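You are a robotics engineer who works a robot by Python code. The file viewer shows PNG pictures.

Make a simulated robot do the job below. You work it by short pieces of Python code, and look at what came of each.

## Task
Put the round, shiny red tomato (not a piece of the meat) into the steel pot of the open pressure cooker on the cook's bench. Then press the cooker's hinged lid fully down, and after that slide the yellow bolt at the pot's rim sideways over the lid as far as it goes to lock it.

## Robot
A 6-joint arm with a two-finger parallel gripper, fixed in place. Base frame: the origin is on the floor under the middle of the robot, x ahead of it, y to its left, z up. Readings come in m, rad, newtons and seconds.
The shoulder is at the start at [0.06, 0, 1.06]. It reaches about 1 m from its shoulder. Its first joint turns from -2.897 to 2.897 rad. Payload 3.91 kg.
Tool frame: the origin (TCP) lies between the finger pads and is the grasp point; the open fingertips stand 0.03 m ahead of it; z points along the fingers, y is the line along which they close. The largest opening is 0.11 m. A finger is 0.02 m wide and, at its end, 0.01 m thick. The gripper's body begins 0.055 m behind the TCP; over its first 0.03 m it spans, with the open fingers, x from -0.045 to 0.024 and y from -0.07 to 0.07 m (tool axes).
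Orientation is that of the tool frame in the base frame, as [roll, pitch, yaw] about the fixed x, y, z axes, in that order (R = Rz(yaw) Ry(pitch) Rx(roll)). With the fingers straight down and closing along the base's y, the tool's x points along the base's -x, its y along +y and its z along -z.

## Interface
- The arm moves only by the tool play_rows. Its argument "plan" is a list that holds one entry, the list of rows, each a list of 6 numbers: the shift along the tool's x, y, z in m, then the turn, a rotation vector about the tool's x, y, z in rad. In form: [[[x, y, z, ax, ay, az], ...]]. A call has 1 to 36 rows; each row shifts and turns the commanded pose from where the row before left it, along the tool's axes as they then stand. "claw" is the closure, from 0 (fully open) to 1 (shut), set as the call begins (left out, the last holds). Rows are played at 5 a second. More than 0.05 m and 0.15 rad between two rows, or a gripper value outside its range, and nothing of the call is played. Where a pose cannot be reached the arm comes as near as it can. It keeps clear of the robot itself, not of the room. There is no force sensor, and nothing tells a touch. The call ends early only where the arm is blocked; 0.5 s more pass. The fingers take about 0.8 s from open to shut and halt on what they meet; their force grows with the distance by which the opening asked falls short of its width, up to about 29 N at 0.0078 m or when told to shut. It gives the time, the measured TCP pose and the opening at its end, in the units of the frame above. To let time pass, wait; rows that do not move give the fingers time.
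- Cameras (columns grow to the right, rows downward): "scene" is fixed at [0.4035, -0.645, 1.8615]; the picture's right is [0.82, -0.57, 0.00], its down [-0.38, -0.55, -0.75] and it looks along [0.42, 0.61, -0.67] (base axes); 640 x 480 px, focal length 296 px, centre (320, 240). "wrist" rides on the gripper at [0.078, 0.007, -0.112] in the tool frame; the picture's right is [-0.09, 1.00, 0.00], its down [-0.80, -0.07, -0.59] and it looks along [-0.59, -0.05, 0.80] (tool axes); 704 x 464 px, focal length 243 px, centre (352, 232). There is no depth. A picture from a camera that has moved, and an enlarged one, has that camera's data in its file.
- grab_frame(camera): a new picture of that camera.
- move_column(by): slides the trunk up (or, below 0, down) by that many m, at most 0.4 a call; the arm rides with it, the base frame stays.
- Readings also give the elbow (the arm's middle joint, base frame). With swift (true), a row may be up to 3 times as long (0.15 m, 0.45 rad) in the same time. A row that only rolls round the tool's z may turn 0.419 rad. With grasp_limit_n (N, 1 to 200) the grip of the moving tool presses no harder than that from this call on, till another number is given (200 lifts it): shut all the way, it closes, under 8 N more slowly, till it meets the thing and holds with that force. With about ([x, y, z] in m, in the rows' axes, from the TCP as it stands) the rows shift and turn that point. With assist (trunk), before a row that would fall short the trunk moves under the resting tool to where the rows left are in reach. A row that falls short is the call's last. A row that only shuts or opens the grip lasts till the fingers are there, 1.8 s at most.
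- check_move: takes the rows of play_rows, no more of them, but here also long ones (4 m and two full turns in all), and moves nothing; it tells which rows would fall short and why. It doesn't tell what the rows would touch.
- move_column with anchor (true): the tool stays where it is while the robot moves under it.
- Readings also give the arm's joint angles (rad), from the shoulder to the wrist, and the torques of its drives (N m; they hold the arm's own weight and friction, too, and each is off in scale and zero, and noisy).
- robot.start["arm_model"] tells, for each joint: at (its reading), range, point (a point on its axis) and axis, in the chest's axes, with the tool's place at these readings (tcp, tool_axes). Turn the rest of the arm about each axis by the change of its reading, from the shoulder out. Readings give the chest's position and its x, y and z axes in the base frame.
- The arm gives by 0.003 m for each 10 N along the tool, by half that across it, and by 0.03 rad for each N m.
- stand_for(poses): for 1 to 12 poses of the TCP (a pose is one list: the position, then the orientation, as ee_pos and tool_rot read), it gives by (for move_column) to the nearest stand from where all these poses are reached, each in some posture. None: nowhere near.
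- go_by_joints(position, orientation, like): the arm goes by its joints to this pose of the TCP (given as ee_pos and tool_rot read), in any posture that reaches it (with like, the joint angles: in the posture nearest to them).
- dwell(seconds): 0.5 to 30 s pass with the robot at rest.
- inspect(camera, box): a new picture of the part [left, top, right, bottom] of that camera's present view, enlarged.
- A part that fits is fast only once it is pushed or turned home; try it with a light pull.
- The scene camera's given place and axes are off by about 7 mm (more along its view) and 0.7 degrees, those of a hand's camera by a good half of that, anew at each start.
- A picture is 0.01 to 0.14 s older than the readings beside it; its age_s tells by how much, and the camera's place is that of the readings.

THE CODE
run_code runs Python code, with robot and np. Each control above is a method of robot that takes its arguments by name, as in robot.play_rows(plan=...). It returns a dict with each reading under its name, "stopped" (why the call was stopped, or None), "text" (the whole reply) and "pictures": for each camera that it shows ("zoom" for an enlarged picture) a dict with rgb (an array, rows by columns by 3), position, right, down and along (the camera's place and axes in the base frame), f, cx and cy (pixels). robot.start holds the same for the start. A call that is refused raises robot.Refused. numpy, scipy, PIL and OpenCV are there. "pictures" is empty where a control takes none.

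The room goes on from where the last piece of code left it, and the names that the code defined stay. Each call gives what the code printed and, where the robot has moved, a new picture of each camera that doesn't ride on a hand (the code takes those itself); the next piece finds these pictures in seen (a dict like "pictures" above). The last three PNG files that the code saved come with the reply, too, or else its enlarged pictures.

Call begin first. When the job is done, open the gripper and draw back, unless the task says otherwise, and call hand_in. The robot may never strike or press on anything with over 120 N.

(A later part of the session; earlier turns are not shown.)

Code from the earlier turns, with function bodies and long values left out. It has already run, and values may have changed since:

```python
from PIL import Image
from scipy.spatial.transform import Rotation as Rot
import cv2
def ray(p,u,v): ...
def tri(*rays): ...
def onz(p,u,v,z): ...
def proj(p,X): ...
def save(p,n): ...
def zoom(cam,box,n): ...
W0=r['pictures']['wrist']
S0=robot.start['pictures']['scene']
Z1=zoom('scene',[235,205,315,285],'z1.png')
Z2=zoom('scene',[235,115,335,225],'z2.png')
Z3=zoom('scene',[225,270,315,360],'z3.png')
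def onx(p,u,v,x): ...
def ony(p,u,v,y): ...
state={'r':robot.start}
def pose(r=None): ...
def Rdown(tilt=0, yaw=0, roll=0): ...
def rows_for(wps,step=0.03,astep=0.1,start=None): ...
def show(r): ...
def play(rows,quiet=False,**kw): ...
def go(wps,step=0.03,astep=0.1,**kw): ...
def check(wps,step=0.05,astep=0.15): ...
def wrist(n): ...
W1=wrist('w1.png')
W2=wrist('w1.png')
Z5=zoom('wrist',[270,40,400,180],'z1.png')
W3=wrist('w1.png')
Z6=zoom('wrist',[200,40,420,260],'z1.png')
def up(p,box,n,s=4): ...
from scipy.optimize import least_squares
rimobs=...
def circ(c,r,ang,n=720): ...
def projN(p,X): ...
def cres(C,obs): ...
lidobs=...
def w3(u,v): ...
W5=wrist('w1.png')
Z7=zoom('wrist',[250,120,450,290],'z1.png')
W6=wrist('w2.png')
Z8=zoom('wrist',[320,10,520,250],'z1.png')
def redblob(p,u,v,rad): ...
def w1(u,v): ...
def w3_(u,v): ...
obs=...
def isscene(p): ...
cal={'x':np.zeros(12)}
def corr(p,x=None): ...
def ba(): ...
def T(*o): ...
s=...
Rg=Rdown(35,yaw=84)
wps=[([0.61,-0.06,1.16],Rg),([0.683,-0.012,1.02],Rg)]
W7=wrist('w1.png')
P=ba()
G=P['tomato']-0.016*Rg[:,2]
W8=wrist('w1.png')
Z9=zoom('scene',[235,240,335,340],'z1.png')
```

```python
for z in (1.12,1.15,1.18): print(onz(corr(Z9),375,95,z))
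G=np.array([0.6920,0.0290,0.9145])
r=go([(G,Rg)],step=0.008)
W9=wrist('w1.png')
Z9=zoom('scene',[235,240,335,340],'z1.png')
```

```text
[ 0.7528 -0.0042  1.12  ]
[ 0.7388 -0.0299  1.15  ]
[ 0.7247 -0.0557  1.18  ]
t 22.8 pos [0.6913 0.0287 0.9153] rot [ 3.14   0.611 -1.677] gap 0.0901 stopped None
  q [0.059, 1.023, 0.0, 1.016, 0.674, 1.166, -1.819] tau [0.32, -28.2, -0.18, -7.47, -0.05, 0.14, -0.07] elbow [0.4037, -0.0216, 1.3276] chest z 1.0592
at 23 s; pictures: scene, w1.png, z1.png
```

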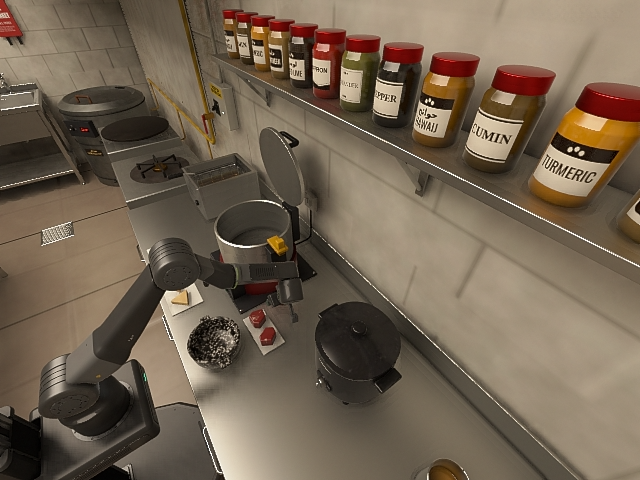

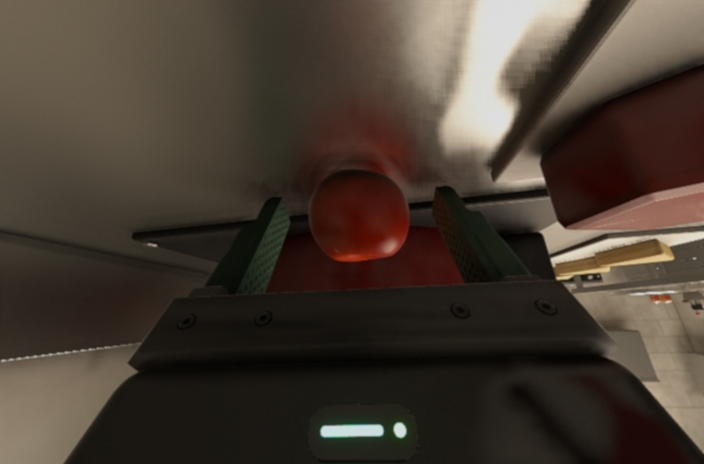

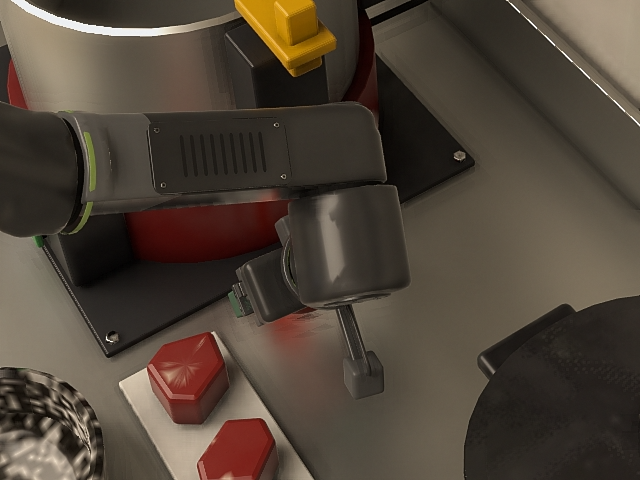

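```python
p,R=pose()
x,e=T((W9,359,215),(W8,356,187),(W7,348.5,123),(Z7,366.5,180),(Z8,357,288));print(x,e,R.T@(x-p))
print([proj(corr(W9),p+R@np.array(q)) for q in [(0.01,-0.045,0.03),(-0.01,-0.045,0.03),(0.01,0.045,0.03),(-0.01,0.045,0.03),(0,0,0.016)]])
r=play([[0]*6]*8,claw=1.0,grasp_limit_n=8)
W10=wrist('w1.png')
```

```text
[0.6916 0.0363 0.9019] [0.0014, 0.0004, 0.001, 0.0012, 0.0006] [0.0015 0.0005 0.0153]
[array([281.6238, 194.2256]), array([289.2141, 221.2778]), array([430.5357, 183.9537]), array([427.0691, 212.6319]), array([356.1151, 215.6615])]
t 27.3 pos [0.6915 0.0284 0.9158] rot [ 3.142  0.615 -1.678] gap 0.052 stopped None
  q [0.061, 1.023, 0.0, 1.012, 0.677, 1.168, -1.82] tau [0.15, -26.03, -0.16, -6.89, -0.27, 0.16, -0.07] elbow [0.4013, -0.0205, 1.3247] chest z 1.0592
at 27 s; pictures: scene, w1.png
```

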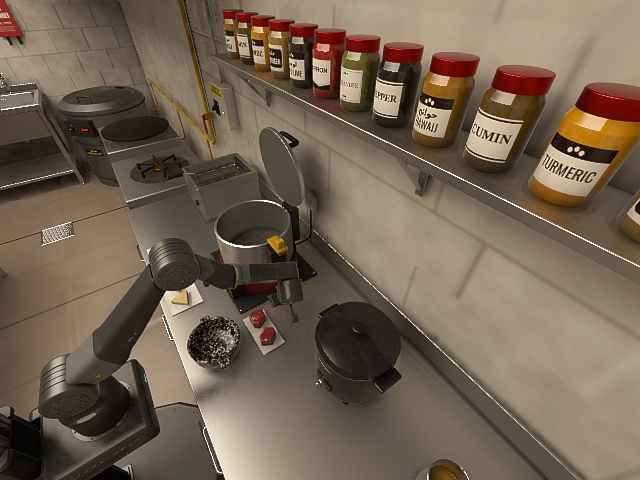

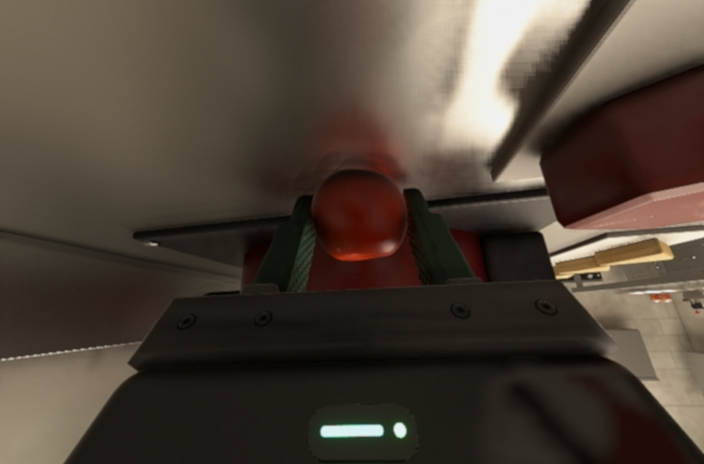

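```python
r=go([([0.689,0.010,0.95],Rg),([0.68,-0.015,1.02],Rg),([0.61,-0.06,1.16],Rg)],step=0.018)
W10=wrist('w1.png')
```

```text
t 31.3 pos [ 0.612  -0.0606  1.1599] rot [ 3.138  0.607 -1.673] gap 0.052 stopped None
  q [0.22, 0.623, 0.0, 1.011, 0.6, 1.588, -1.703] tau [0.58, -22.4, -0.17, -9.81, -0.08, 0.23, -0.11] elbow [0.2663, -0.0476, 1.4394] chest z 1.0599
at 31 s; pictures: scene, w1.png
```

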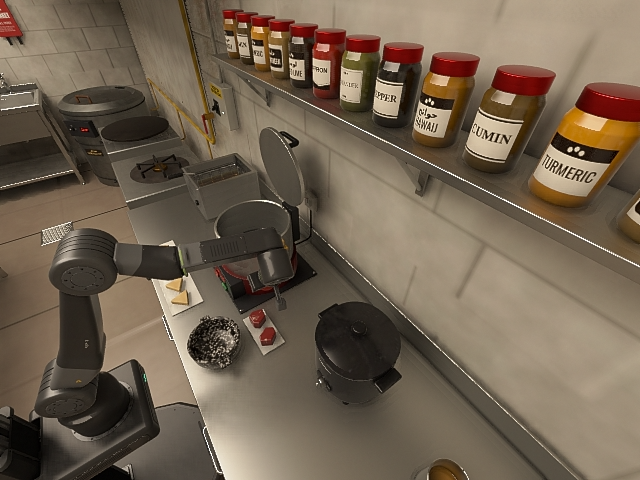

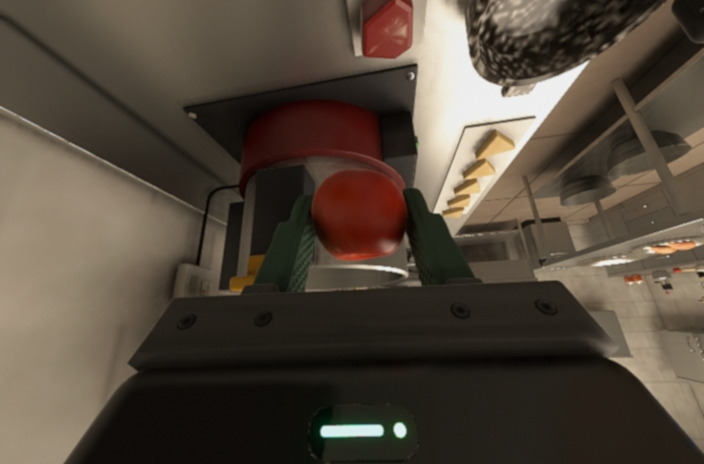

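```python
flobs=[(Z1,[(55,222),(100,183),(180,148),(250,141),(320,155),(355,175)]),(Z5,[(485,150),(540,180),(620,195),(700,186)]),(W2,[(380,92),(410,101),(460,87),(500,55),(515,20)])]
s=least_squares(lambda x:cres(circ([0.714,0.253,x[0]],x[1],0),[(corr(p),q) for p,q in flobs]),[1.0,0.14],diff_step=1e-4);print(s.x,np.round(s.fun,1))
s=least_squares(lambda x:cres(circ([0.714,0.253,x[0]],0.141,0),[(corr(p),q) for p,q in flobs]),[1.0],diff_step=1e-4);print(s.x,np.round(s.fun,1))
Rp=Rdown(0,yaw=20)
wps=[([0.60,-0.04,1.28],Rdown(20,yaw=65)),([0.62,0.12,1.28],Rdown(5,yaw=30)),([0.705,0.25,1.24],Rp)]
check(wps+[([0.708,0.251,1.03],Rp)])
r=go(wps,step=0.025,astep=0.08)
W11=wrist('w1.png')
```

```text
[1.0013 0.1257] [-0.3  0.1  0.   0.1  0.3  0.6 -4.8 -0.9  0.5 -0.1 -6.4 -2.7  1.3  1.8
  9.4]
[0.9838] [ 0.  -0.4 -0.9 -0.7  0.1  1.  -1.2 -0.3 -1.  -2.3 -4.3 -3.8 -0.8  1.4
 12.6]
would fall short: row 3 (row 3: joint 5 at its end (1 is at the shoulder); short by 0.006 m and 0.0 rad; another posture of the arm reaches the last pose; with assist the robot looks for a place from which the rows are in reach)
t 36.9 pos [0.7009 0.2474 1.2401] rot [ 3.142  0.013 -2.789] gap 0.052 stopped None
  q [-0.463, 0.99, 0.0, 0.136, -0.002, 2.002, 0.11] tau [0.31, -29.69, -0.13, -9.77, -0.97, 0.04, -0.07] elbow [0.3568, 0.1486, 1.3365] chest z 1.0598
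at 37 s; pictures: scene, w1.png
```

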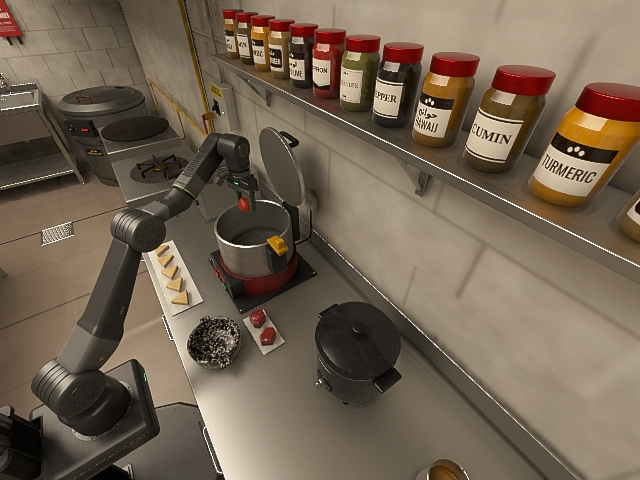

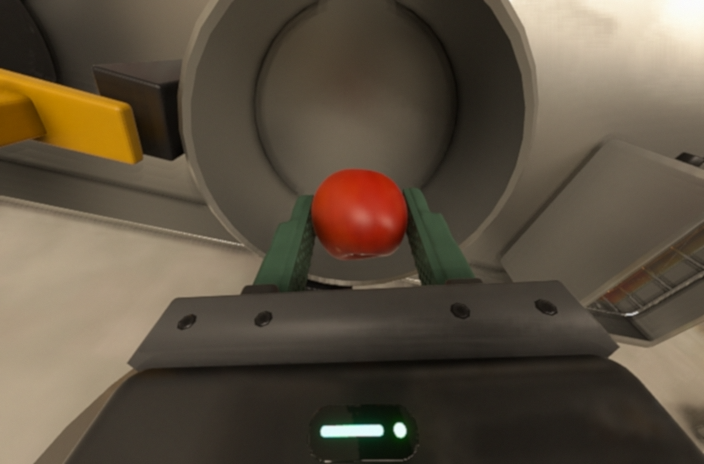

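```python
Z10=zoom('wrist',[160,0,560,290],'z1.png')
print({k:v for k,v in Z10.items() if k!='rgb'})
im=Z10['rgb'].astype(float);im=np.clip((im-40)*2.5,0,255).astype(np.uint8);Image.fromarray(im).save('z2.png')
```

```text
{'position': array([0.6245, 0.225 , 1.3512]), 'right': array([-0.2609,  0.9654,  0.0006]), 'down': array([0.7705, 0.2078, 0.6027]), 'along': array([ 0.5817,  0.1577, -0.798 ]), 'f': 388.3, 'cx': 339.2, 'cy': 371.2, 'age_s': 0.02}
at 37 s; pictures: z1.png, z2.png
```

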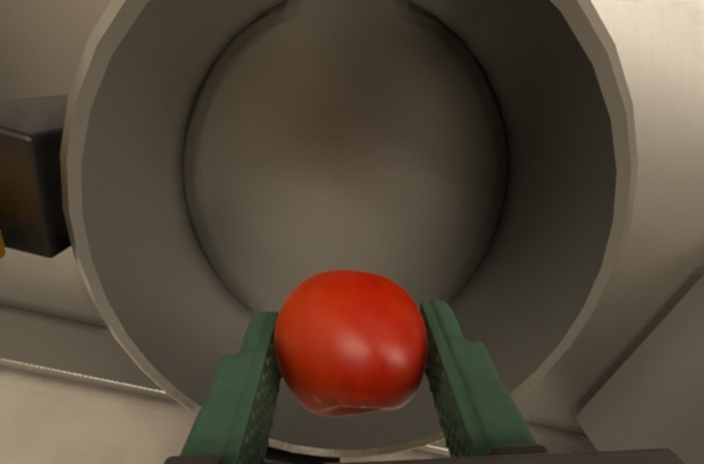

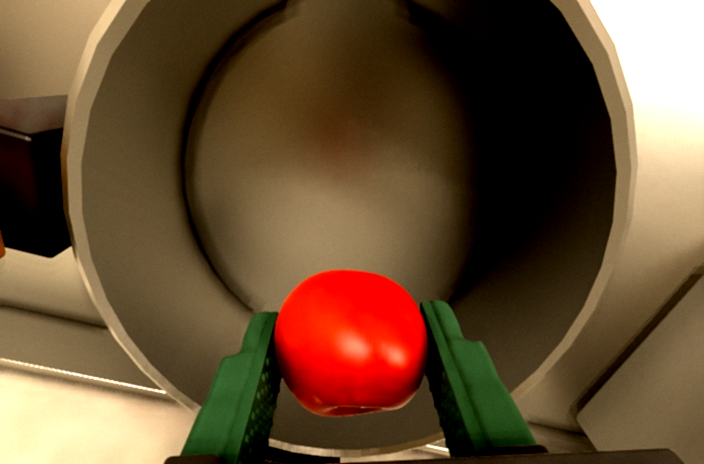

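```python
rimobs.append((Z10,[(62,165),(75,90),(115,0),(72,250),(110,330),(160,385),(540,385),(600,305),(631,215),(636,150),(620,60),(592,0)]))
s=least_squares(lambda x:cres(circ(x[:3],x[3],0),[(corr(p),q) for p,q in rimobs]),[0.7,0.24,1.16,0.14],diff_step=1e-4);print('rim',s.x,np.round(s.fun,1));rim=s.x
inn=[(Z10,[(83,180),(92,105),(148,0),(95,265),(125,330),(520,380),(585,305),(612,215),(615,150),(595,70),(553,0)])]
s=least_squares(lambda x:cres(circ([x[0],x[1],rim[2]],x[2],0),[(corr(p),q) for p,q in inn]),[0.7,0.24,0.14],diff_step=1e-4);print('inner',s.x,np.round(s.fun,1));ri=s.x
fl=[(Z10,[(183,160),(195,100),(225,48),(275,7),(192,225),(215,272),(250,308),(450,303),(490,245),(509,175),(500,105),(470,50),(420,10)])]
s=least_squares(lambda x:cres(circ([x[0],x[1],x[2]],ri[2],0),[(corr(p),q) for p,q in fl]),[0.7,0.24,1.0],diff_step=1e-4);print('floor',s.x,np.round(s.fun,1))
s=least_squares(lambda x:cres(circ(x[:3],x[3],0),[(corr(p),q) for p,q in fl+flobs[:2]]),[0.7,0.24,1.0,0.14],diff_step=1e-4);print('floor',s.x,np.round(s.fun,1))
```

```text
rim [0.7145 0.252  1.1395 0.147 ] [ 0.2 -0.6  3.   2.2 -0.7 -0.1  0.4 -1.9  1.7  1.3  0.3 -0.   2.  -0.3
 -1.7 -1.1 -1.5  0.1  0.7  0.1  1.3 -0.7  0.8 -0.6  1.2 -0.9  0.5  1.7
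 -0.7 -1.4 -0.9 -1.1 -0.2  1.3  0.3  0.5 -0.5 -1.2  0.1 -0.1  0.   0.8
 -1.3 -1.4 -0.5 -0.1  0.2 -1.1  1.1  0.5 -2.2 -1.   0.7 -1.9  0.1  1.
  0.9  0.2 -0.8]
inner [0.7133 0.251  0.1378] [ 1.  -0.1 -0.1 -0.2 -1.   1.8 -1.6  0.4 -0.3  0.2  0. ]
floor [0.7138 0.2514 0.9878] [-0.1 -0.2 -0.4 -0.5  0.1  0.2  1.  -1.2  0.7 -0.3 -0.5 -0.2  1.3]
floor [0.7125 0.251  0.993  0.1357] [-0.  -0.2 -0.4 -0.5  0.1  0.2  1.  -1.3  0.7 -0.3 -0.5 -0.2  1.3  0.3
  0.1 -0.3 -0.2  0.3  1.  -0.9  0.8  0.4 -0.8]
at 37 s; pictures: none, as the robot has not moved
```

```python
wps=[([0.712,0.251,1.18],Rp),([0.714,0.252,1.05],Rp)]
check(wps)
r=go(wps,step=0.018)
W12=wrist('w1.png')
Z9=zoom('scene',[200,150,320,290],'z1.png')
```

```text
every row is in reach
t 39.8 pos [0.7144 0.2502 1.0495] rot [ 3.14   0.002 -2.795] gap 0.052 stopped None
  q [-0.459, 1.014, 0.0, 0.623, 0.002, 1.503, 0.112] tau [0.04, -30.12, -0.05, -10.15, -1.07, 0.13, -0.04] elbow [0.3643, 0.1492, 1.3292] chest z 1.0598
at 40 s; pictures: scene, w1.png, z1.png
```

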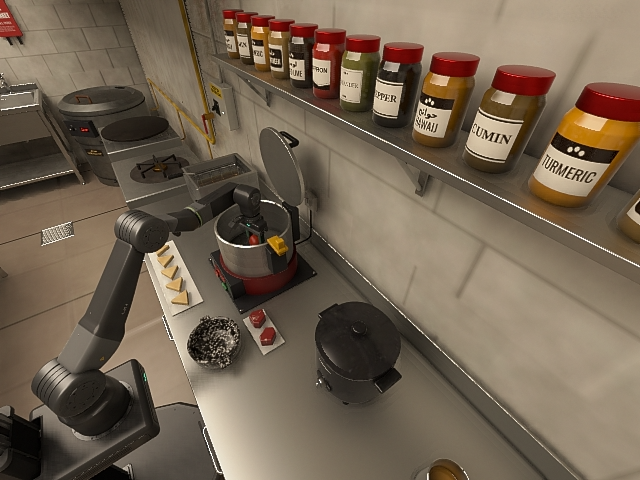

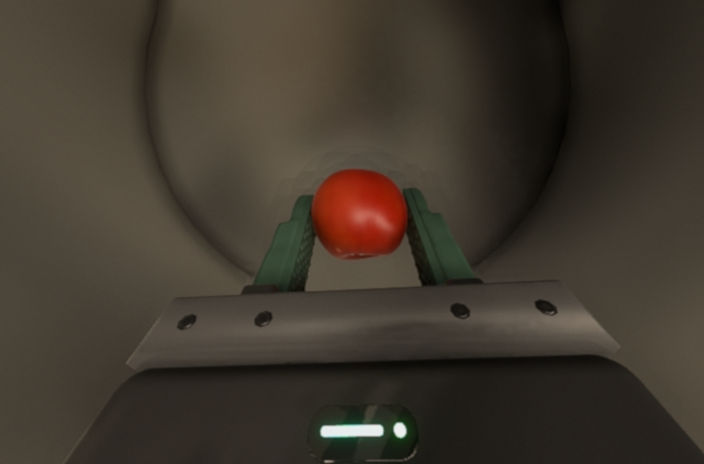

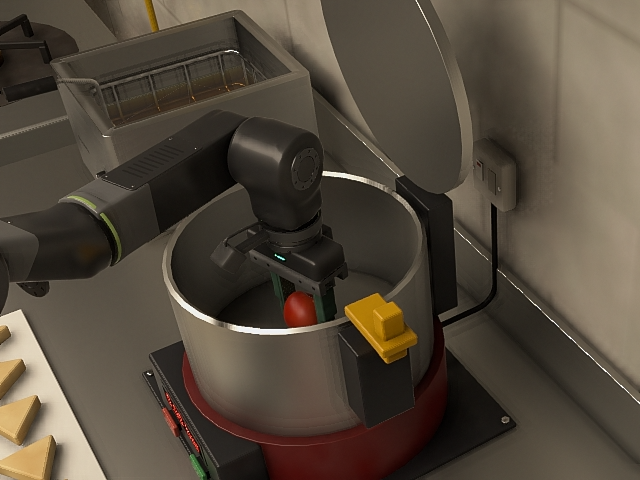

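```python
fl2=[(W12,[(144,85),(155,10),(152,150),(180,205),(215,247),(250,275),(480,268),(520,225),(552,170),(570,95),(562,15)])]
s=least_squares(lambda x:cres(circ(x[:3],x[3],0),[(corr(p),q) for p,q in fl+fl2+flobs[:2]]),[0.7,0.24,1.0,0.14],diff_step=1e-4);print('floor',s.x,np.round(s.fun,1))
zf=s.x[2]
zt=float(np.clip(zf+0.0425,1.028,1.038));print(zt)
r=go([([0.714,0.251,zt],Rp)],step=0.004)
W13=wrist('w1.png')
```

```text
floor [0.7128 0.2513 0.9941 0.1355] [-0.3 -0.6 -1.  -1.2  0.1  0.3  1.3 -0.7  1.2  0.  -0.4 -0.3  0.9  0.8
 -0.4 -1.4  1.7  1.6 -0.3 -5.7 -0.6  0.9  1.1  0.5  0.4  0.3 -0.1  0.
  0.5  1.2 -0.7  1.2  1.  -0.2]
1.036637371090877
t 41.1 pos [0.7142 0.2512 1.0356] rot [-3.137 -0.007 -2.793] gap 0.052 stopped None
  q [-0.461, 1.025, 0.0, 0.637, -0.003, 1.485, 0.115] tau [0.23, -29.9, -0.15, -9.97, -1.15, 0.15, -0.05] elbow [0.3662, 0.1519, 1.3268] chest z 1.0598
at 41 s; pictures: scene, w1.png
```

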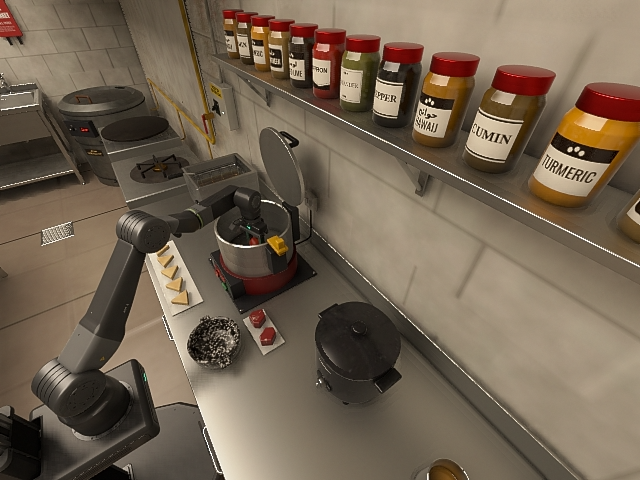

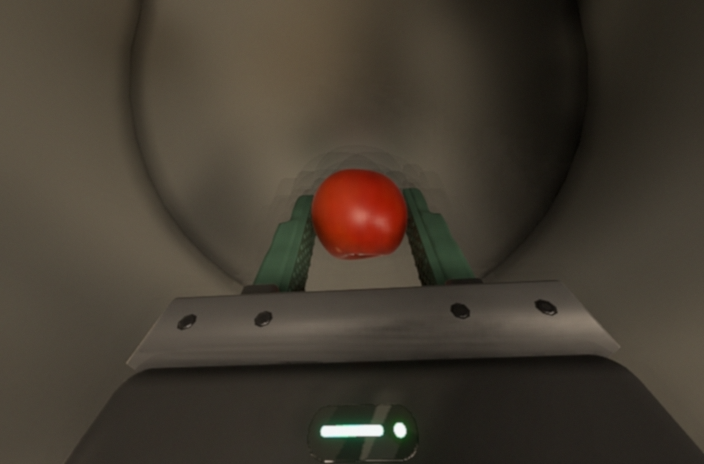

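```python
r=go([([0.714,0.251,1.0325],Rp)],step=0.003)
r=play([[0]*6]*6,claw=0.25)
W13=wrist('w1.png')
r=go([([0.712,0.251,1.12],Rp),([0.69,0.245,1.23],Rp)],step=0.022)
W14=wrist('w2.png')
```

```text
t 41.7 pos [0.7137 0.2507 1.0342] rot [-3.14  -0.002 -2.794] gap 0.052 stopped None
  q [-0.459, 1.025, 0.0, 0.646, 0.0, 1.471, 0.112] tau [0.55, -29.69, -0.35, -9.61, -1.12, 0.01, -0.09] elbow [0.3652, 0.1539, 1.3247] chest z 1.0598
t 43.5 pos [0.7133 0.2512 1.0341] rot [ 3.137  0.007 -2.796] gap 0.0828 stopped None
  q [-0.459, 1.021, 0.0, 0.653, 0.005, 1.463, 0.112] tau [0.11, -29.26, -0.44, -9.36, -1.02, 0.08, 0.01] elbow [0.3634, 0.1498, 1.3291] chest z 1.0598
t 46.1 pos [0.6934 0.2444 1.2292] rot [-3.141 -0.003 -2.786] gap 0.0828 stopped None
  q [-0.466, 0.941, 0.0, 0.262, 0.0, 1.939, 0.11] tau [-0.29, -28.2, -0.41, -9.34, -0.96, 0.07, 0.01] elbow [0.3448, 0.141, 1.3543] chest z 1.0598
at 46 s; pictures: scene, w1.png, w2.png
```

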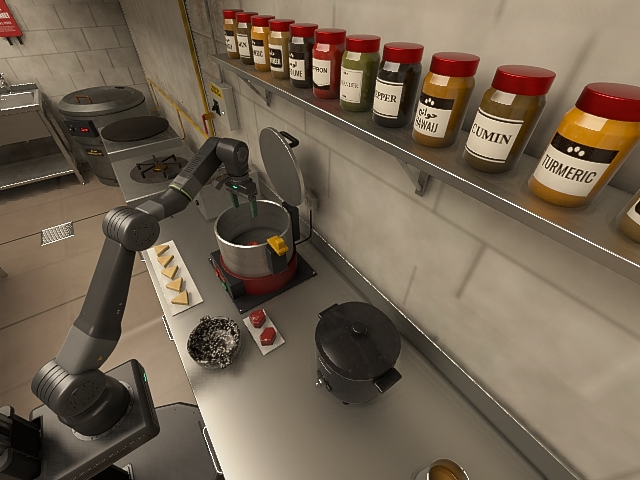

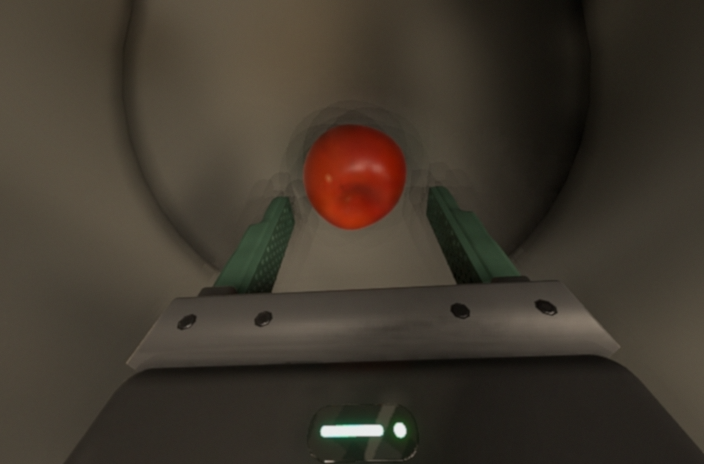

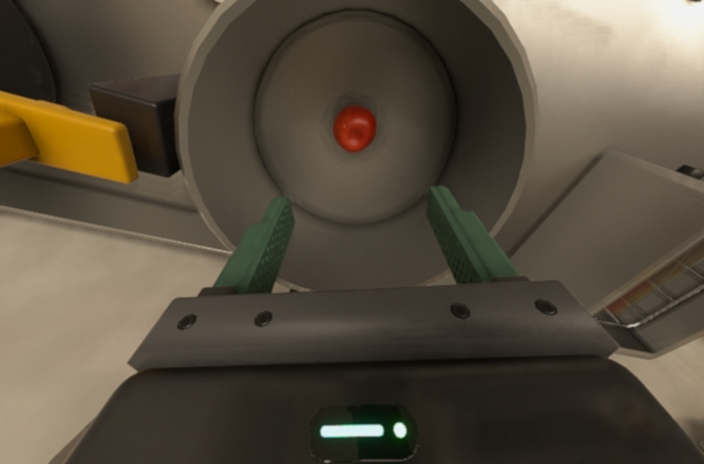

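```python
r=go([([0.60,0.10,1.28],Rdown(25,yaw=30)),([0.62,-0.02,1.27],Rdown(55,yaw=50))],step=0.03)
r=robot.move_column(by=0.06);state['r']=r;show(r)
cZ2=corr(Z2)
def f(x):
    return np.r_[proj(cZ2,[x[0],0.2515+x[2],x[1]])-[312,79],proj(cZ2,[x[0],0.2515-x[2],x[1]])-[372,121]]
s=least_squares(f,[0.9,1.43,0.04]);print('handle',s.x,s.fun)
s=least_squares(lambda x:cres(circ(x[:3],x[3],x[4]),[(corr(p),q) for p,q in lidobs]),[0.86,0.24,1.33,0.14,1.5],diff_step=1e-4)
print('lid',s.x,np.degrees(s.x[4]))
for uv in [(385,385),(391,340),(370,235)]: pass
print('lid back edge', [ony(cZ2,u,v,0.104) for u,v in [(372,238),(388,236)]])
print('socket',T((Z6,200,30),(Z2,460,412)), T((Z6,222,48),(Z2,446,421)))
W15=wrist('w1.png')
Z11=zoom('scene',[255,185,315,245],'z1.png')
```

```text
t 49.3 pos [ 0.6161 -0.0195  1.2732] rot [-3.138  0.96  -2.268] gap 0.0828 stopped None
  q [0.234, 0.361, 0.0, 1.176, 0.895, 1.21, -1.264] tau [0.78, -15.26, -0.41, -10.3, 0.25, -0.1, -0.09] elbow [0.1623, -0.0241, 1.4799] chest z 1.0606
t 50.6 pos [ 0.6174 -0.02    1.331 ] rot [-3.137  0.959 -2.271] gap 0.0828 stopped None
  q [0.232, 0.363, 0.0, 1.173, 0.895, 1.211, -1.26] tau [0.27, -16.63, -0.25, -10.45, 0.12, -0.09, -0.02] elbow [0.1664, -0.0239, 1.5373] chest z 1.1185
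handle [0.9016 1.4327 0.0482] [-0.5495  0.831   0.5195 -0.7857]
lid [0.8476 0.2498 1.3231 0.1473 1.4888] 85.30093636426402
lid back edge [array([0.8375, 0.104 , 1.3945]), array([0.8513, 0.104 , 1.3919])]
socket (array([1.0081, 0.2368, 1.0849]), [0.0019, 0.0019]) (array([0.9578, 0.1981, 1.1243]), [0.006, 0.006])
at 51 s; pictures: scene, w1.png, z1.png
```

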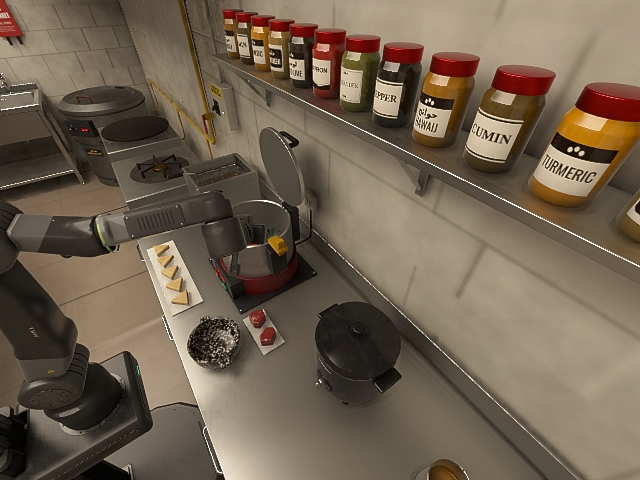

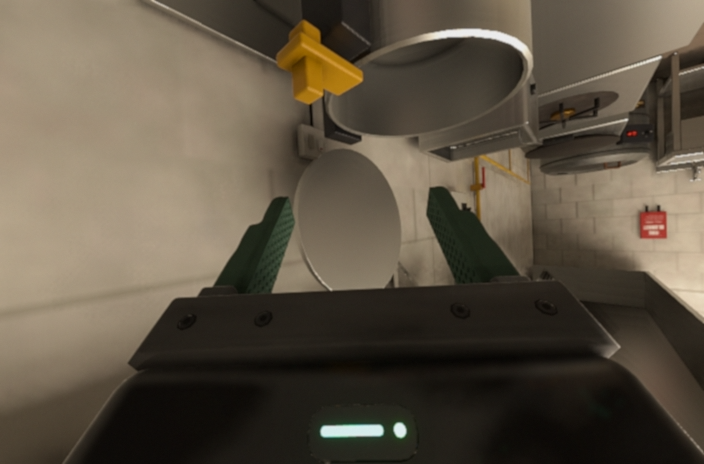

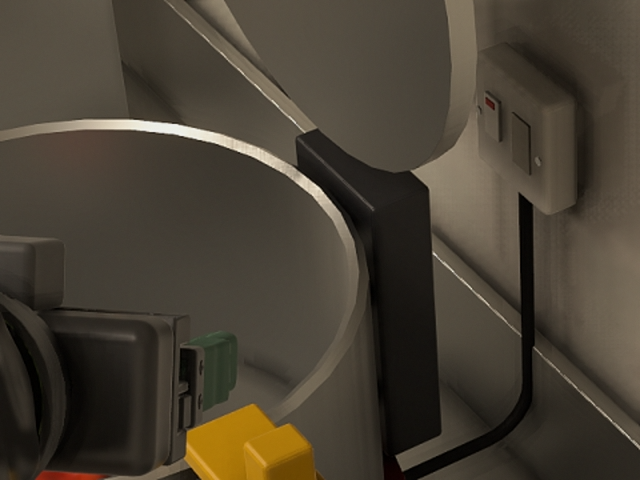

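```python
H=np.array([0.880,0.251,1.159]);RC=0.1665;RL=0.1473;NM=-0.011
Y=np.array([0,1.,0])
def er(t):t=np.radians(t);return np.array([-np.cos(t),0,np.sin(t)])
def nn(t):t=np.radians(t);return np.array([np.sin(t),0,np.cos(t)])
print(H+RC*er(85.3)-0.0186*nn(85.3))
def cage(t,gam,beta,depth=0.012,noff=0.0,back=0.0):
    g,b=np.radians([gam,beta])
    u=np.cos(g)*Y-np.sin(g)*er(t)
    d=np.cos(b)*u+np.sin(b)*nn(t)
    yt=-(np.cos(b)*nn(t)-np.sin(b)*u)
    R=np.stack([np.cross(yt,d),yt,d],1)
    p=H+RC*er(t)+(NM+noff)*nn(t)-(RL-depth)*u-back*d
    return p,R
for t,g,b,bk in [(85.3,10,30,0.08),(85.3,10,30,0),(75,15,22,0),(65,25,15,0),(55,35,8,0),(45,45,5,0)]:
    p,R=cage(t,g,b,back=bk)
    w=p-0.205*R[:,2]
    print(t,p,'cam',p+R@[0.078,0.007,-0.112],'wrist',w,round(np.linalg.norm(w-[0.06,0,1.12]),3),'lowbody',p+R@[0.024,0.07,-0.07])
check([cage(85.3,10,30,back=0.1),cage(85.3,10,30),cage(75,15,22),cage(65,25,15),cage(55,35,8),cage(45,45,5)])
```

```text
[0.8478 0.251  1.3234]
85.3 [0.8126 0.0495 1.3562] cam [ 0.7557 -0.0561  1.2907] wrist [ 0.7079 -0.1253  1.3785] 0.709 lowbody [0.7189 0.0201 1.3292]
85.3 [0.8535 0.1178 1.3475] cam [0.7966 0.0121 1.282 ] wrist [ 0.7488 -0.0571  1.3698] 0.735 lowbody [0.7597 0.0884 1.3205]
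75 [0.8172 0.1203 1.3508] cam [0.7831 0.0023 1.2908] wrist [ 0.7303 -0.0633  1.3784] 0.721 lowbody [0.7326 0.0767 1.3145]
65 [0.7755 0.1284 1.3571] cam [ 0.754  -0.001   1.3186] wrist [ 0.692  -0.0511  1.4105] 0.697 lowbody [0.6982 0.0734 1.3201]
55 [0.731  0.1402 1.3526] cam [0.713  0.0054 1.339 ] wrist [ 0.6408 -0.0261  1.4317] 0.66 lowbody [0.6579 0.0776 1.3192]
45 [0.6868 0.1553 1.3366] cam [0.6585 0.0217 1.3413] wrist [0.5721 0.0109 1.4261] 0.597 lowbody [0.6134 0.0934 1.3028]
every row is in reach
at 51 s; pictures: scene
```

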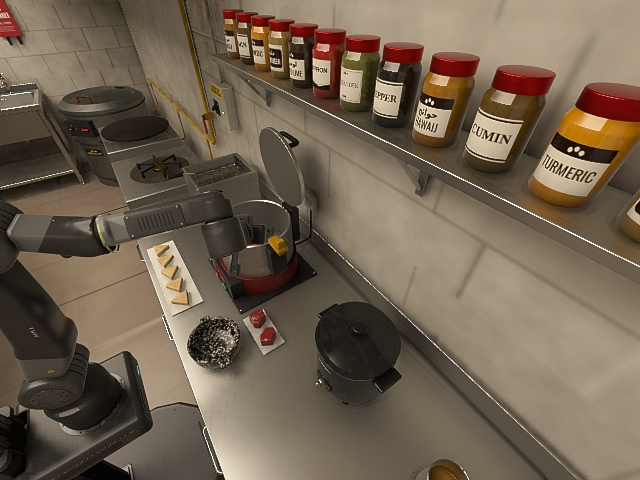

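```python
r=go([cage(85.3,10,30,back=0.13),cage(85.3,10,30,back=0.06)],step=0.025,astep=0.08)
W16=wrist('w1.png')
Z12=zoom('scene',[235,115,345,245],'z1.png')
def lidpts(t,n=-0.0186): return circ(H+RC*er(t)+n*nn(t),RL,np.radians(t),90)
def overlay(p,curves,n):
    im=p['rgb'].copy();c=corr(p)
    for C in curves:
        ok=(np.array(C)-c['position'])@c['along']>0.02
        for u,v in projN(c,C)[ok]:
            if abs(u)<5000 and abs(v)<5000: cv2.circle(im,(int(u),int(v)),1,(0,255,255),-1)
    Image.fromarray(im).save(n)
overlay(W16,[lidpts(85.3),lidpts(85.3,-0.004)],'w1.png')
```

```text
t 53.7 pos [0.8213 0.0692 1.3561] rot [-2.177  1.378 -1.133] gap 0.0828 stopped None
  q [0.143, 0.848, 0.0, 0.574, 1.396, 1.203, -1.529] tau [-0.26, -27.51, -0.03, -10.05, 0.87, -0.27, -0.04] elbow [0.3472, -0.0407, 1.4386] chest z 1.1183
at 54 s; pictures: scene, z1.png, w1.png
```

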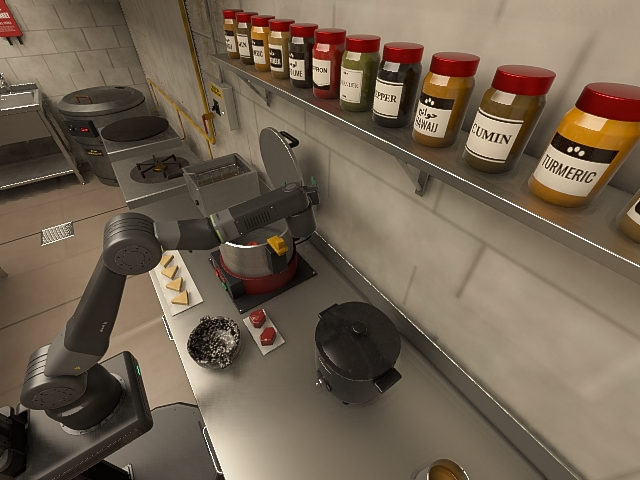

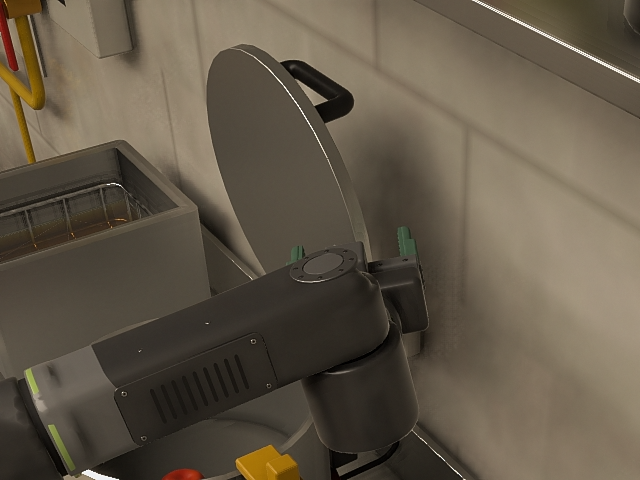

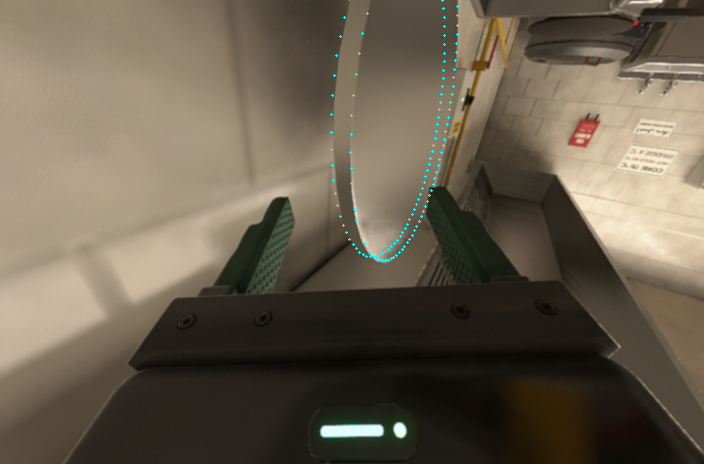

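```python
NM=-0.012
r=go([cage(85.3,10,30,depth=0.016)],step=0.012)
r=play([[0]*6]*3,claw=0.36,grasp_limit_n=15)
W17=wrist('w0.png')
overlay(W17,[lidpts(85.3),lidpts(85.3,-0.005)],'w0.png')
r=go([cage(t,10+(85.3-t)*0.6,30-(85.3-t)*0.8,depth=0.018) for t in np.arange(83,66,-2.0)],step=0.012)
W18=wrist('w1.png')
Z12=zoom('scene',[215,115,345,265],'z1.png')
overlay(W18,[lidpts(67),lidpts(67,-0.005)],'w1.png')
```

```text
t 55.4 pos [0.8534 0.1223 1.3474] rot [-2.179  1.378 -1.135] gap 0.0828 stopped None
  q [0.056, 0.925, 0.0, 0.463, 1.36, 1.126, -1.473] tau [0.82, -28.97, -0.45, -10.53, 0.85, -0.28, -0.1] elbow [0.3748, -0.0194, 1.4193] chest z 1.1183
t 57.1 pos [0.8524 0.1222 1.3464] rot [-2.153  1.384 -1.116] gap 0.0761 stopped None
  q [0.058, 0.922, 0.0, 0.473, 1.368, 1.115, -1.482] tau [-0.18, -28.43, -0.21, -10.53, 0.73, -0.24, -0.01] elbow [0.3705, -0.0172, 1.4163] chest z 1.1183
t 59.4 pos [0.7873 0.1269 1.3516] rot [-2.008  1.028 -0.778] gap 0.0707 stopped None
  q [0.059, 0.806, 0.0, 0.607, 1.29, 1.281, -1.836] tau [-2.86, -25.95, -0.1, -9.92, 0.91, 0.58, -0.16] elbow [0.334, -0.0143, 1.453] chest z 1.1183
at 59 s; pictures: scene, w0.png, z1.png, w1.png
```

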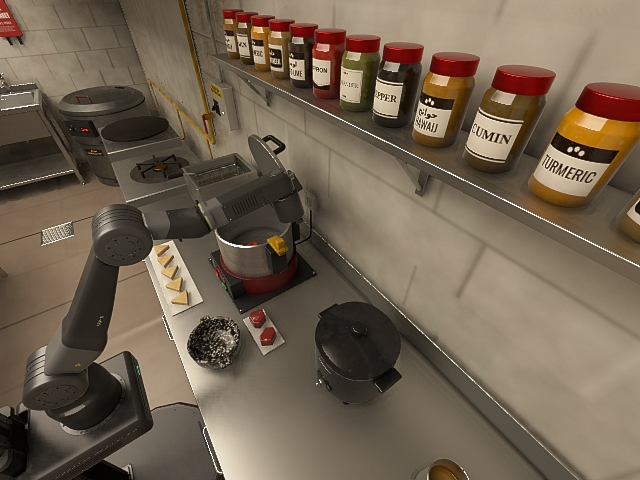

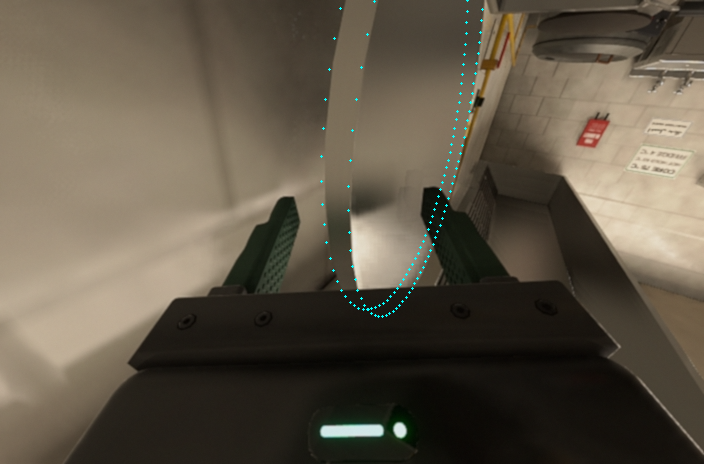

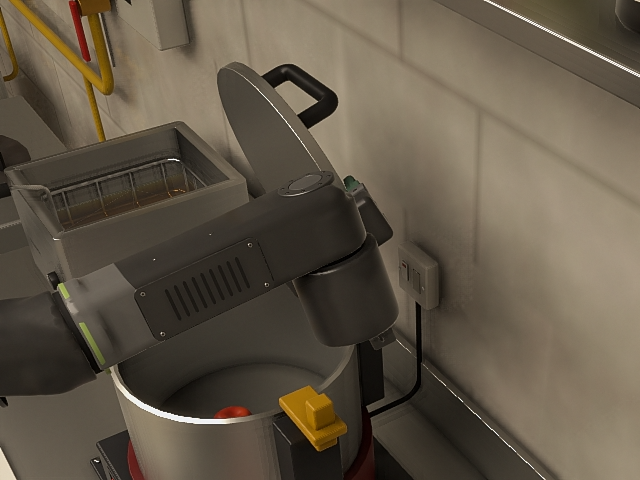

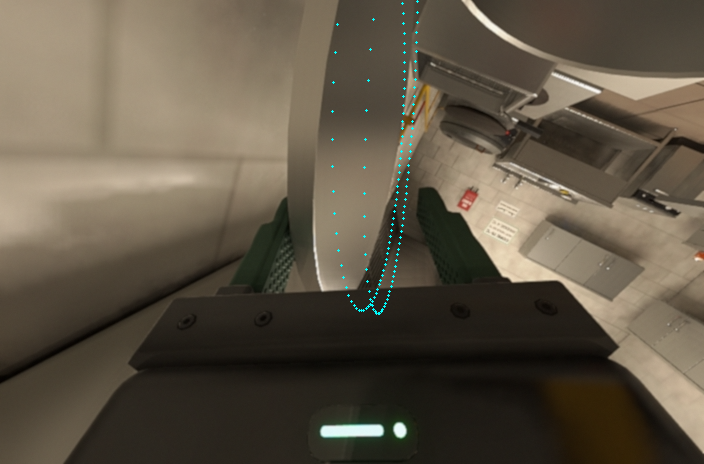

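```python
def cg(t,**k): return cage(t,min(10+(85.3-t)*0.75,50),max(30-(85.3-t)*0.8,0),depth=0.016,**k)
r=go([cg(t) for t in np.arange(65,38,-2.0)],step=0.012)
W18=wrist('w0.png')
r=go([cg(43)],step=0.006)
r=robot.dwell(seconds=1.5);state['r']=r
W19=wrist('w1.png')
Z12=zoom('scene',[205,125,335,275],'z1.png')
overlay(W19,[lidpts(46),lidpts(46,-0.005)],'w1.png')
```

```text
t 62.9 pos [0.6699 0.1615 1.3131] rot [-2.087  0.468 -0.904] gap 0.0703 stopped None
  q [-0.099, 0.45, 0.0, 1.171, 1.012, 0.88, -2.278] tau [0.39, -17.67, -0.22, -8.7, -0.09, 0.05, -0.01] elbow [0.2012, 0.0135, 1.5269] chest z 1.1193
t 64.1 pos [0.6859 0.152  1.3223] rot [-2.133  0.529 -0.891] gap 0.0698 stopped None
  q [-0.068, 0.501, 0.0, 1.063, 0.991, 1.009, -2.196] tau [0.24, -20.03, -0.23, -10.1, 0.27, -0.37, -0.12] elbow [0.2229, 0.0102, 1.5172] chest z 1.1193
at 66 s; pictures: scene, w0.png, z1.png, w1.png
```

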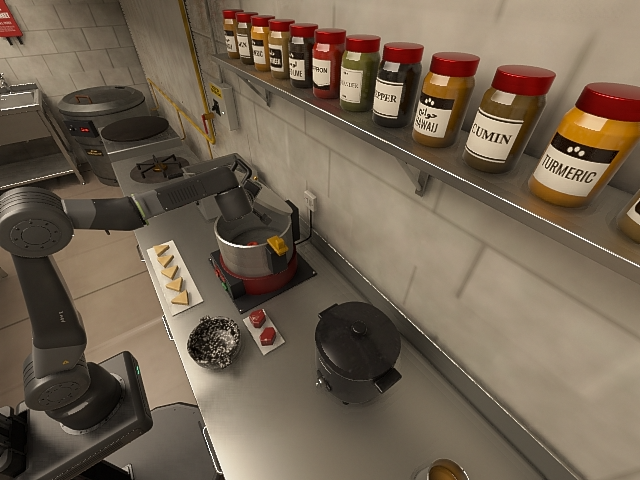

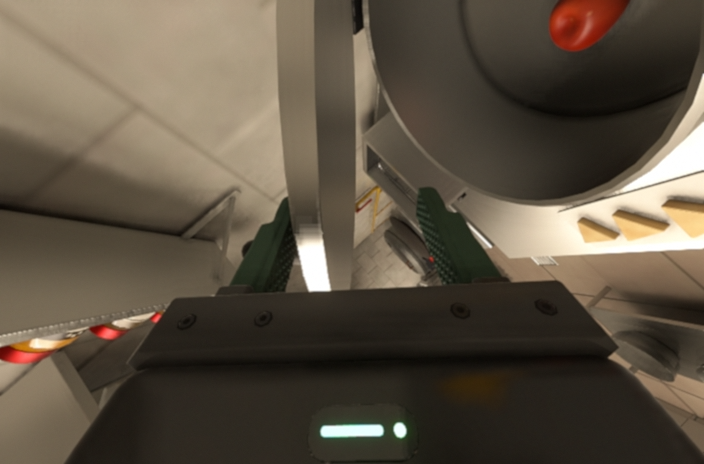

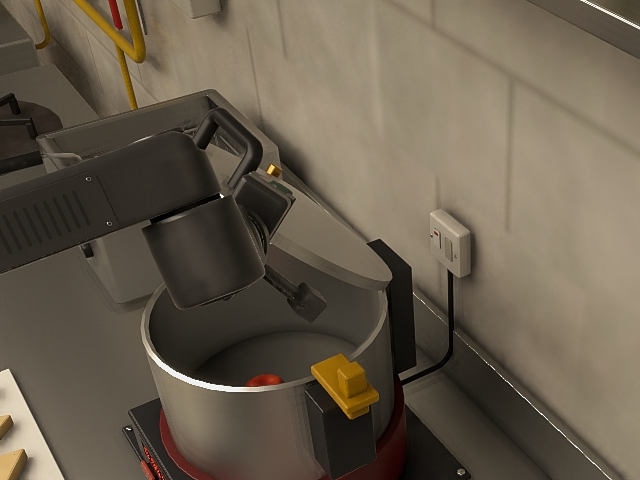

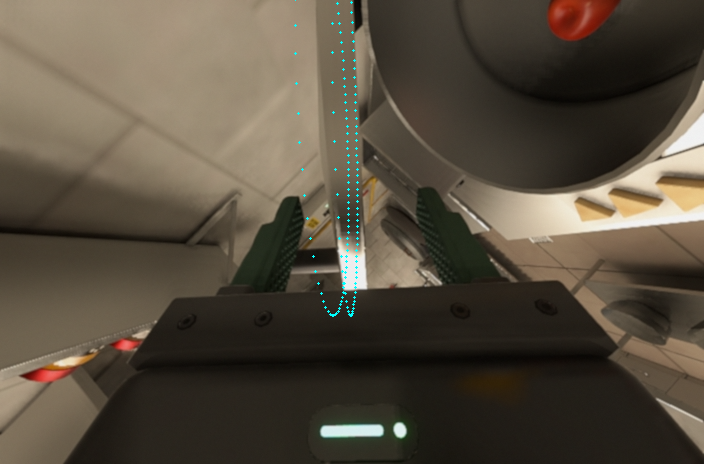

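```python
def cg(t,**k): return cage(t,min(10+(85.3-t)*0.75,58),0,depth=0.012,**k)
for t in (30,22,17):
    p,R=cg(t);print(t,p,'cam',p+R@[0.078,0.007,-0.112],'wrist',p-0.205*R[:,2],'low',p+R@[0.024,0.07,-0.055],p+R@[0.01,0.047,0.03])
wps=[cg(t) for t in np.arange(41,17,-2.0)]
check(wps)
r=go(wps,step=0.012)
r=go([cg(23)],step=0.006)
r=robot.dwell(seconds=1.5);state['r']=r
W19=wrist('w1.png')
Z12=zoom('scene',[195,145,335,295],'z1.png')
overlay(W19,[lidpts(23),lidpts(23,-0.005)],'w1.png')
```

```text
30 [0.6381 0.1667 1.2848] cam [0.6008 0.0359 1.2982] wrist [0.4992 0.039  1.365 ] low [0.5788 0.1137 1.2382] [0.6404 0.1776 1.2292]
22 [0.6154 0.1783 1.253 ] cam [0.5641 0.0523 1.2662] wrist [0.4551 0.068  1.3177] low [0.5581 0.1284 1.2006] [0.6262 0.186  1.1979]
17 [0.6075 0.1793 1.2298] cam [0.5542 0.0538 1.2387] wrist [0.4413 0.0707 1.2806] low [0.5546 0.1298 1.1727] [0.6232 0.1867 1.1758]
would fall short: row 11, 12 (row 11: joint 6 at its end (1 is at the shoulder); short by 0.005 m and 0.017 rad; another posture of the arm reaches the last pose; with assist the robot looks for a place from which the rows are in reach)
t 68.1 pos [0.6187 0.1707 1.2496] rot [-1.907  0.214 -1.059] gap 0.0698 stopped None
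  q [-0.18, 0.335, 0.0, 1.559, 1.499, 0.384, -2.979] tau [-8.32, -18.65, -0.62, -9.03, 0.83, 3.58, -0.58] elbow [0.1546, 0.0166, 1.5415] chest z 1.1177
t 68.9 pos [0.6184 0.171  1.2513] rot [-1.929  0.223 -1.052] gap 0.0678 stopped None
  q [-0.197, 0.328, 0.0, 1.55, 1.398, 0.384, -2.868] tau [-17.95, -27.18, -0.08, -18.47, 3.06, 7.11, -1.24] elbow [0.15, 0.0183, 1.5426] chest z 1.1172
at 70 s; pictures: scene, z1.png, w1.png
```

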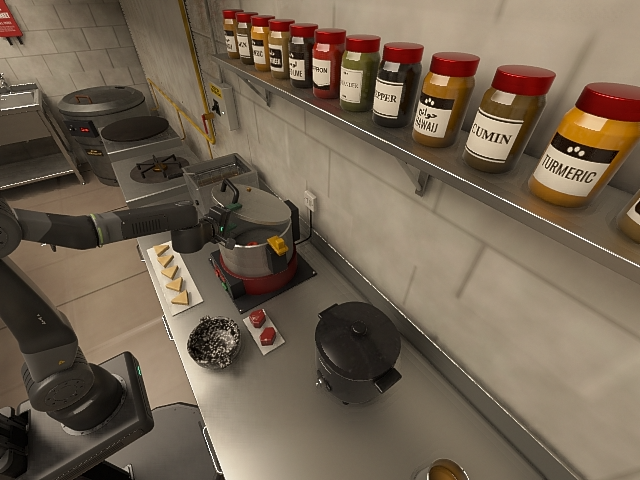

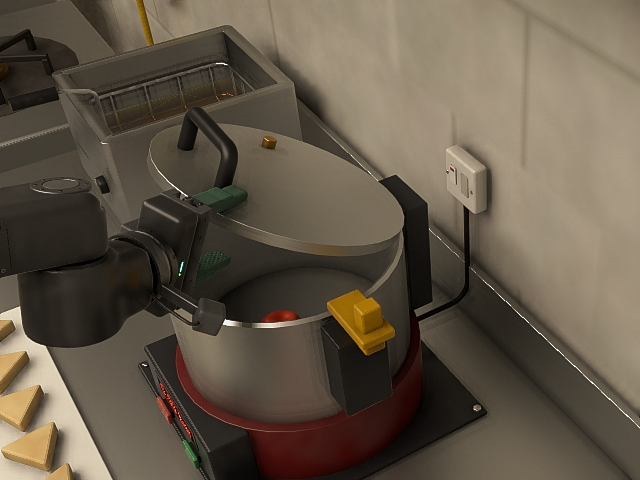

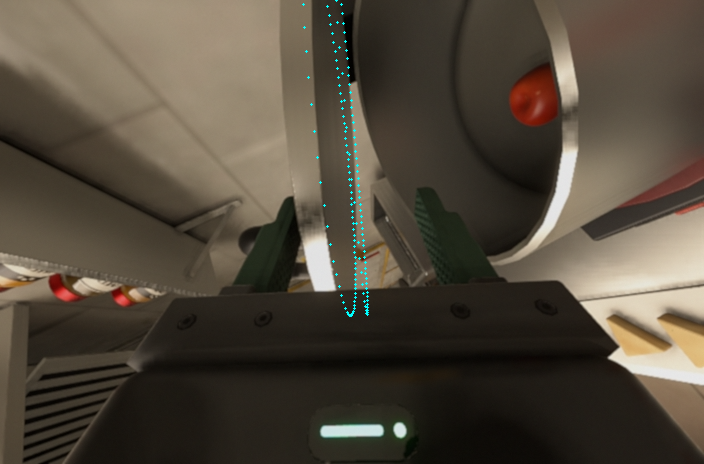

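```python
r=play([[0,0,-0.008,0,0,0]]*4)
W20=wrist('w0.png')
r=robot.dwell(seconds=1.0);state['r']=r;show(r)
W21=wrist('w1.png')
Z12=zoom('scene',[195,145,335,295],'z1.png')
```

```text
t 71.8 pos [0.5915 0.1638 1.2702] rot [-1.908  0.203 -1.009] gap 0.0701 stopped None
  q [-0.162, 0.262, 0.0, 1.59, 1.395, 0.45, -2.894] tau [0.59, -13.24, -0.24, -9.91, 0.37, 0.13, -0.1] elbow [0.123, 0.0105, 1.5478] chest z 1.1172
t 72.8 pos [0.5909 0.1666 1.2698] rot [-1.908  0.203 -1.007] gap 0.0701 stopped None
  q [-0.168, 0.26, 0.0, 1.592, 1.393, 0.449, -2.892] tau [0.18, -13.46, -0.51, -9.39, 0.3, 0.06, -0.09] elbow [0.123, 0.0105, 1.5478] chest z 1.1172
at 73 s; pictures: scene, w0.png, w1.png, z1.png
```

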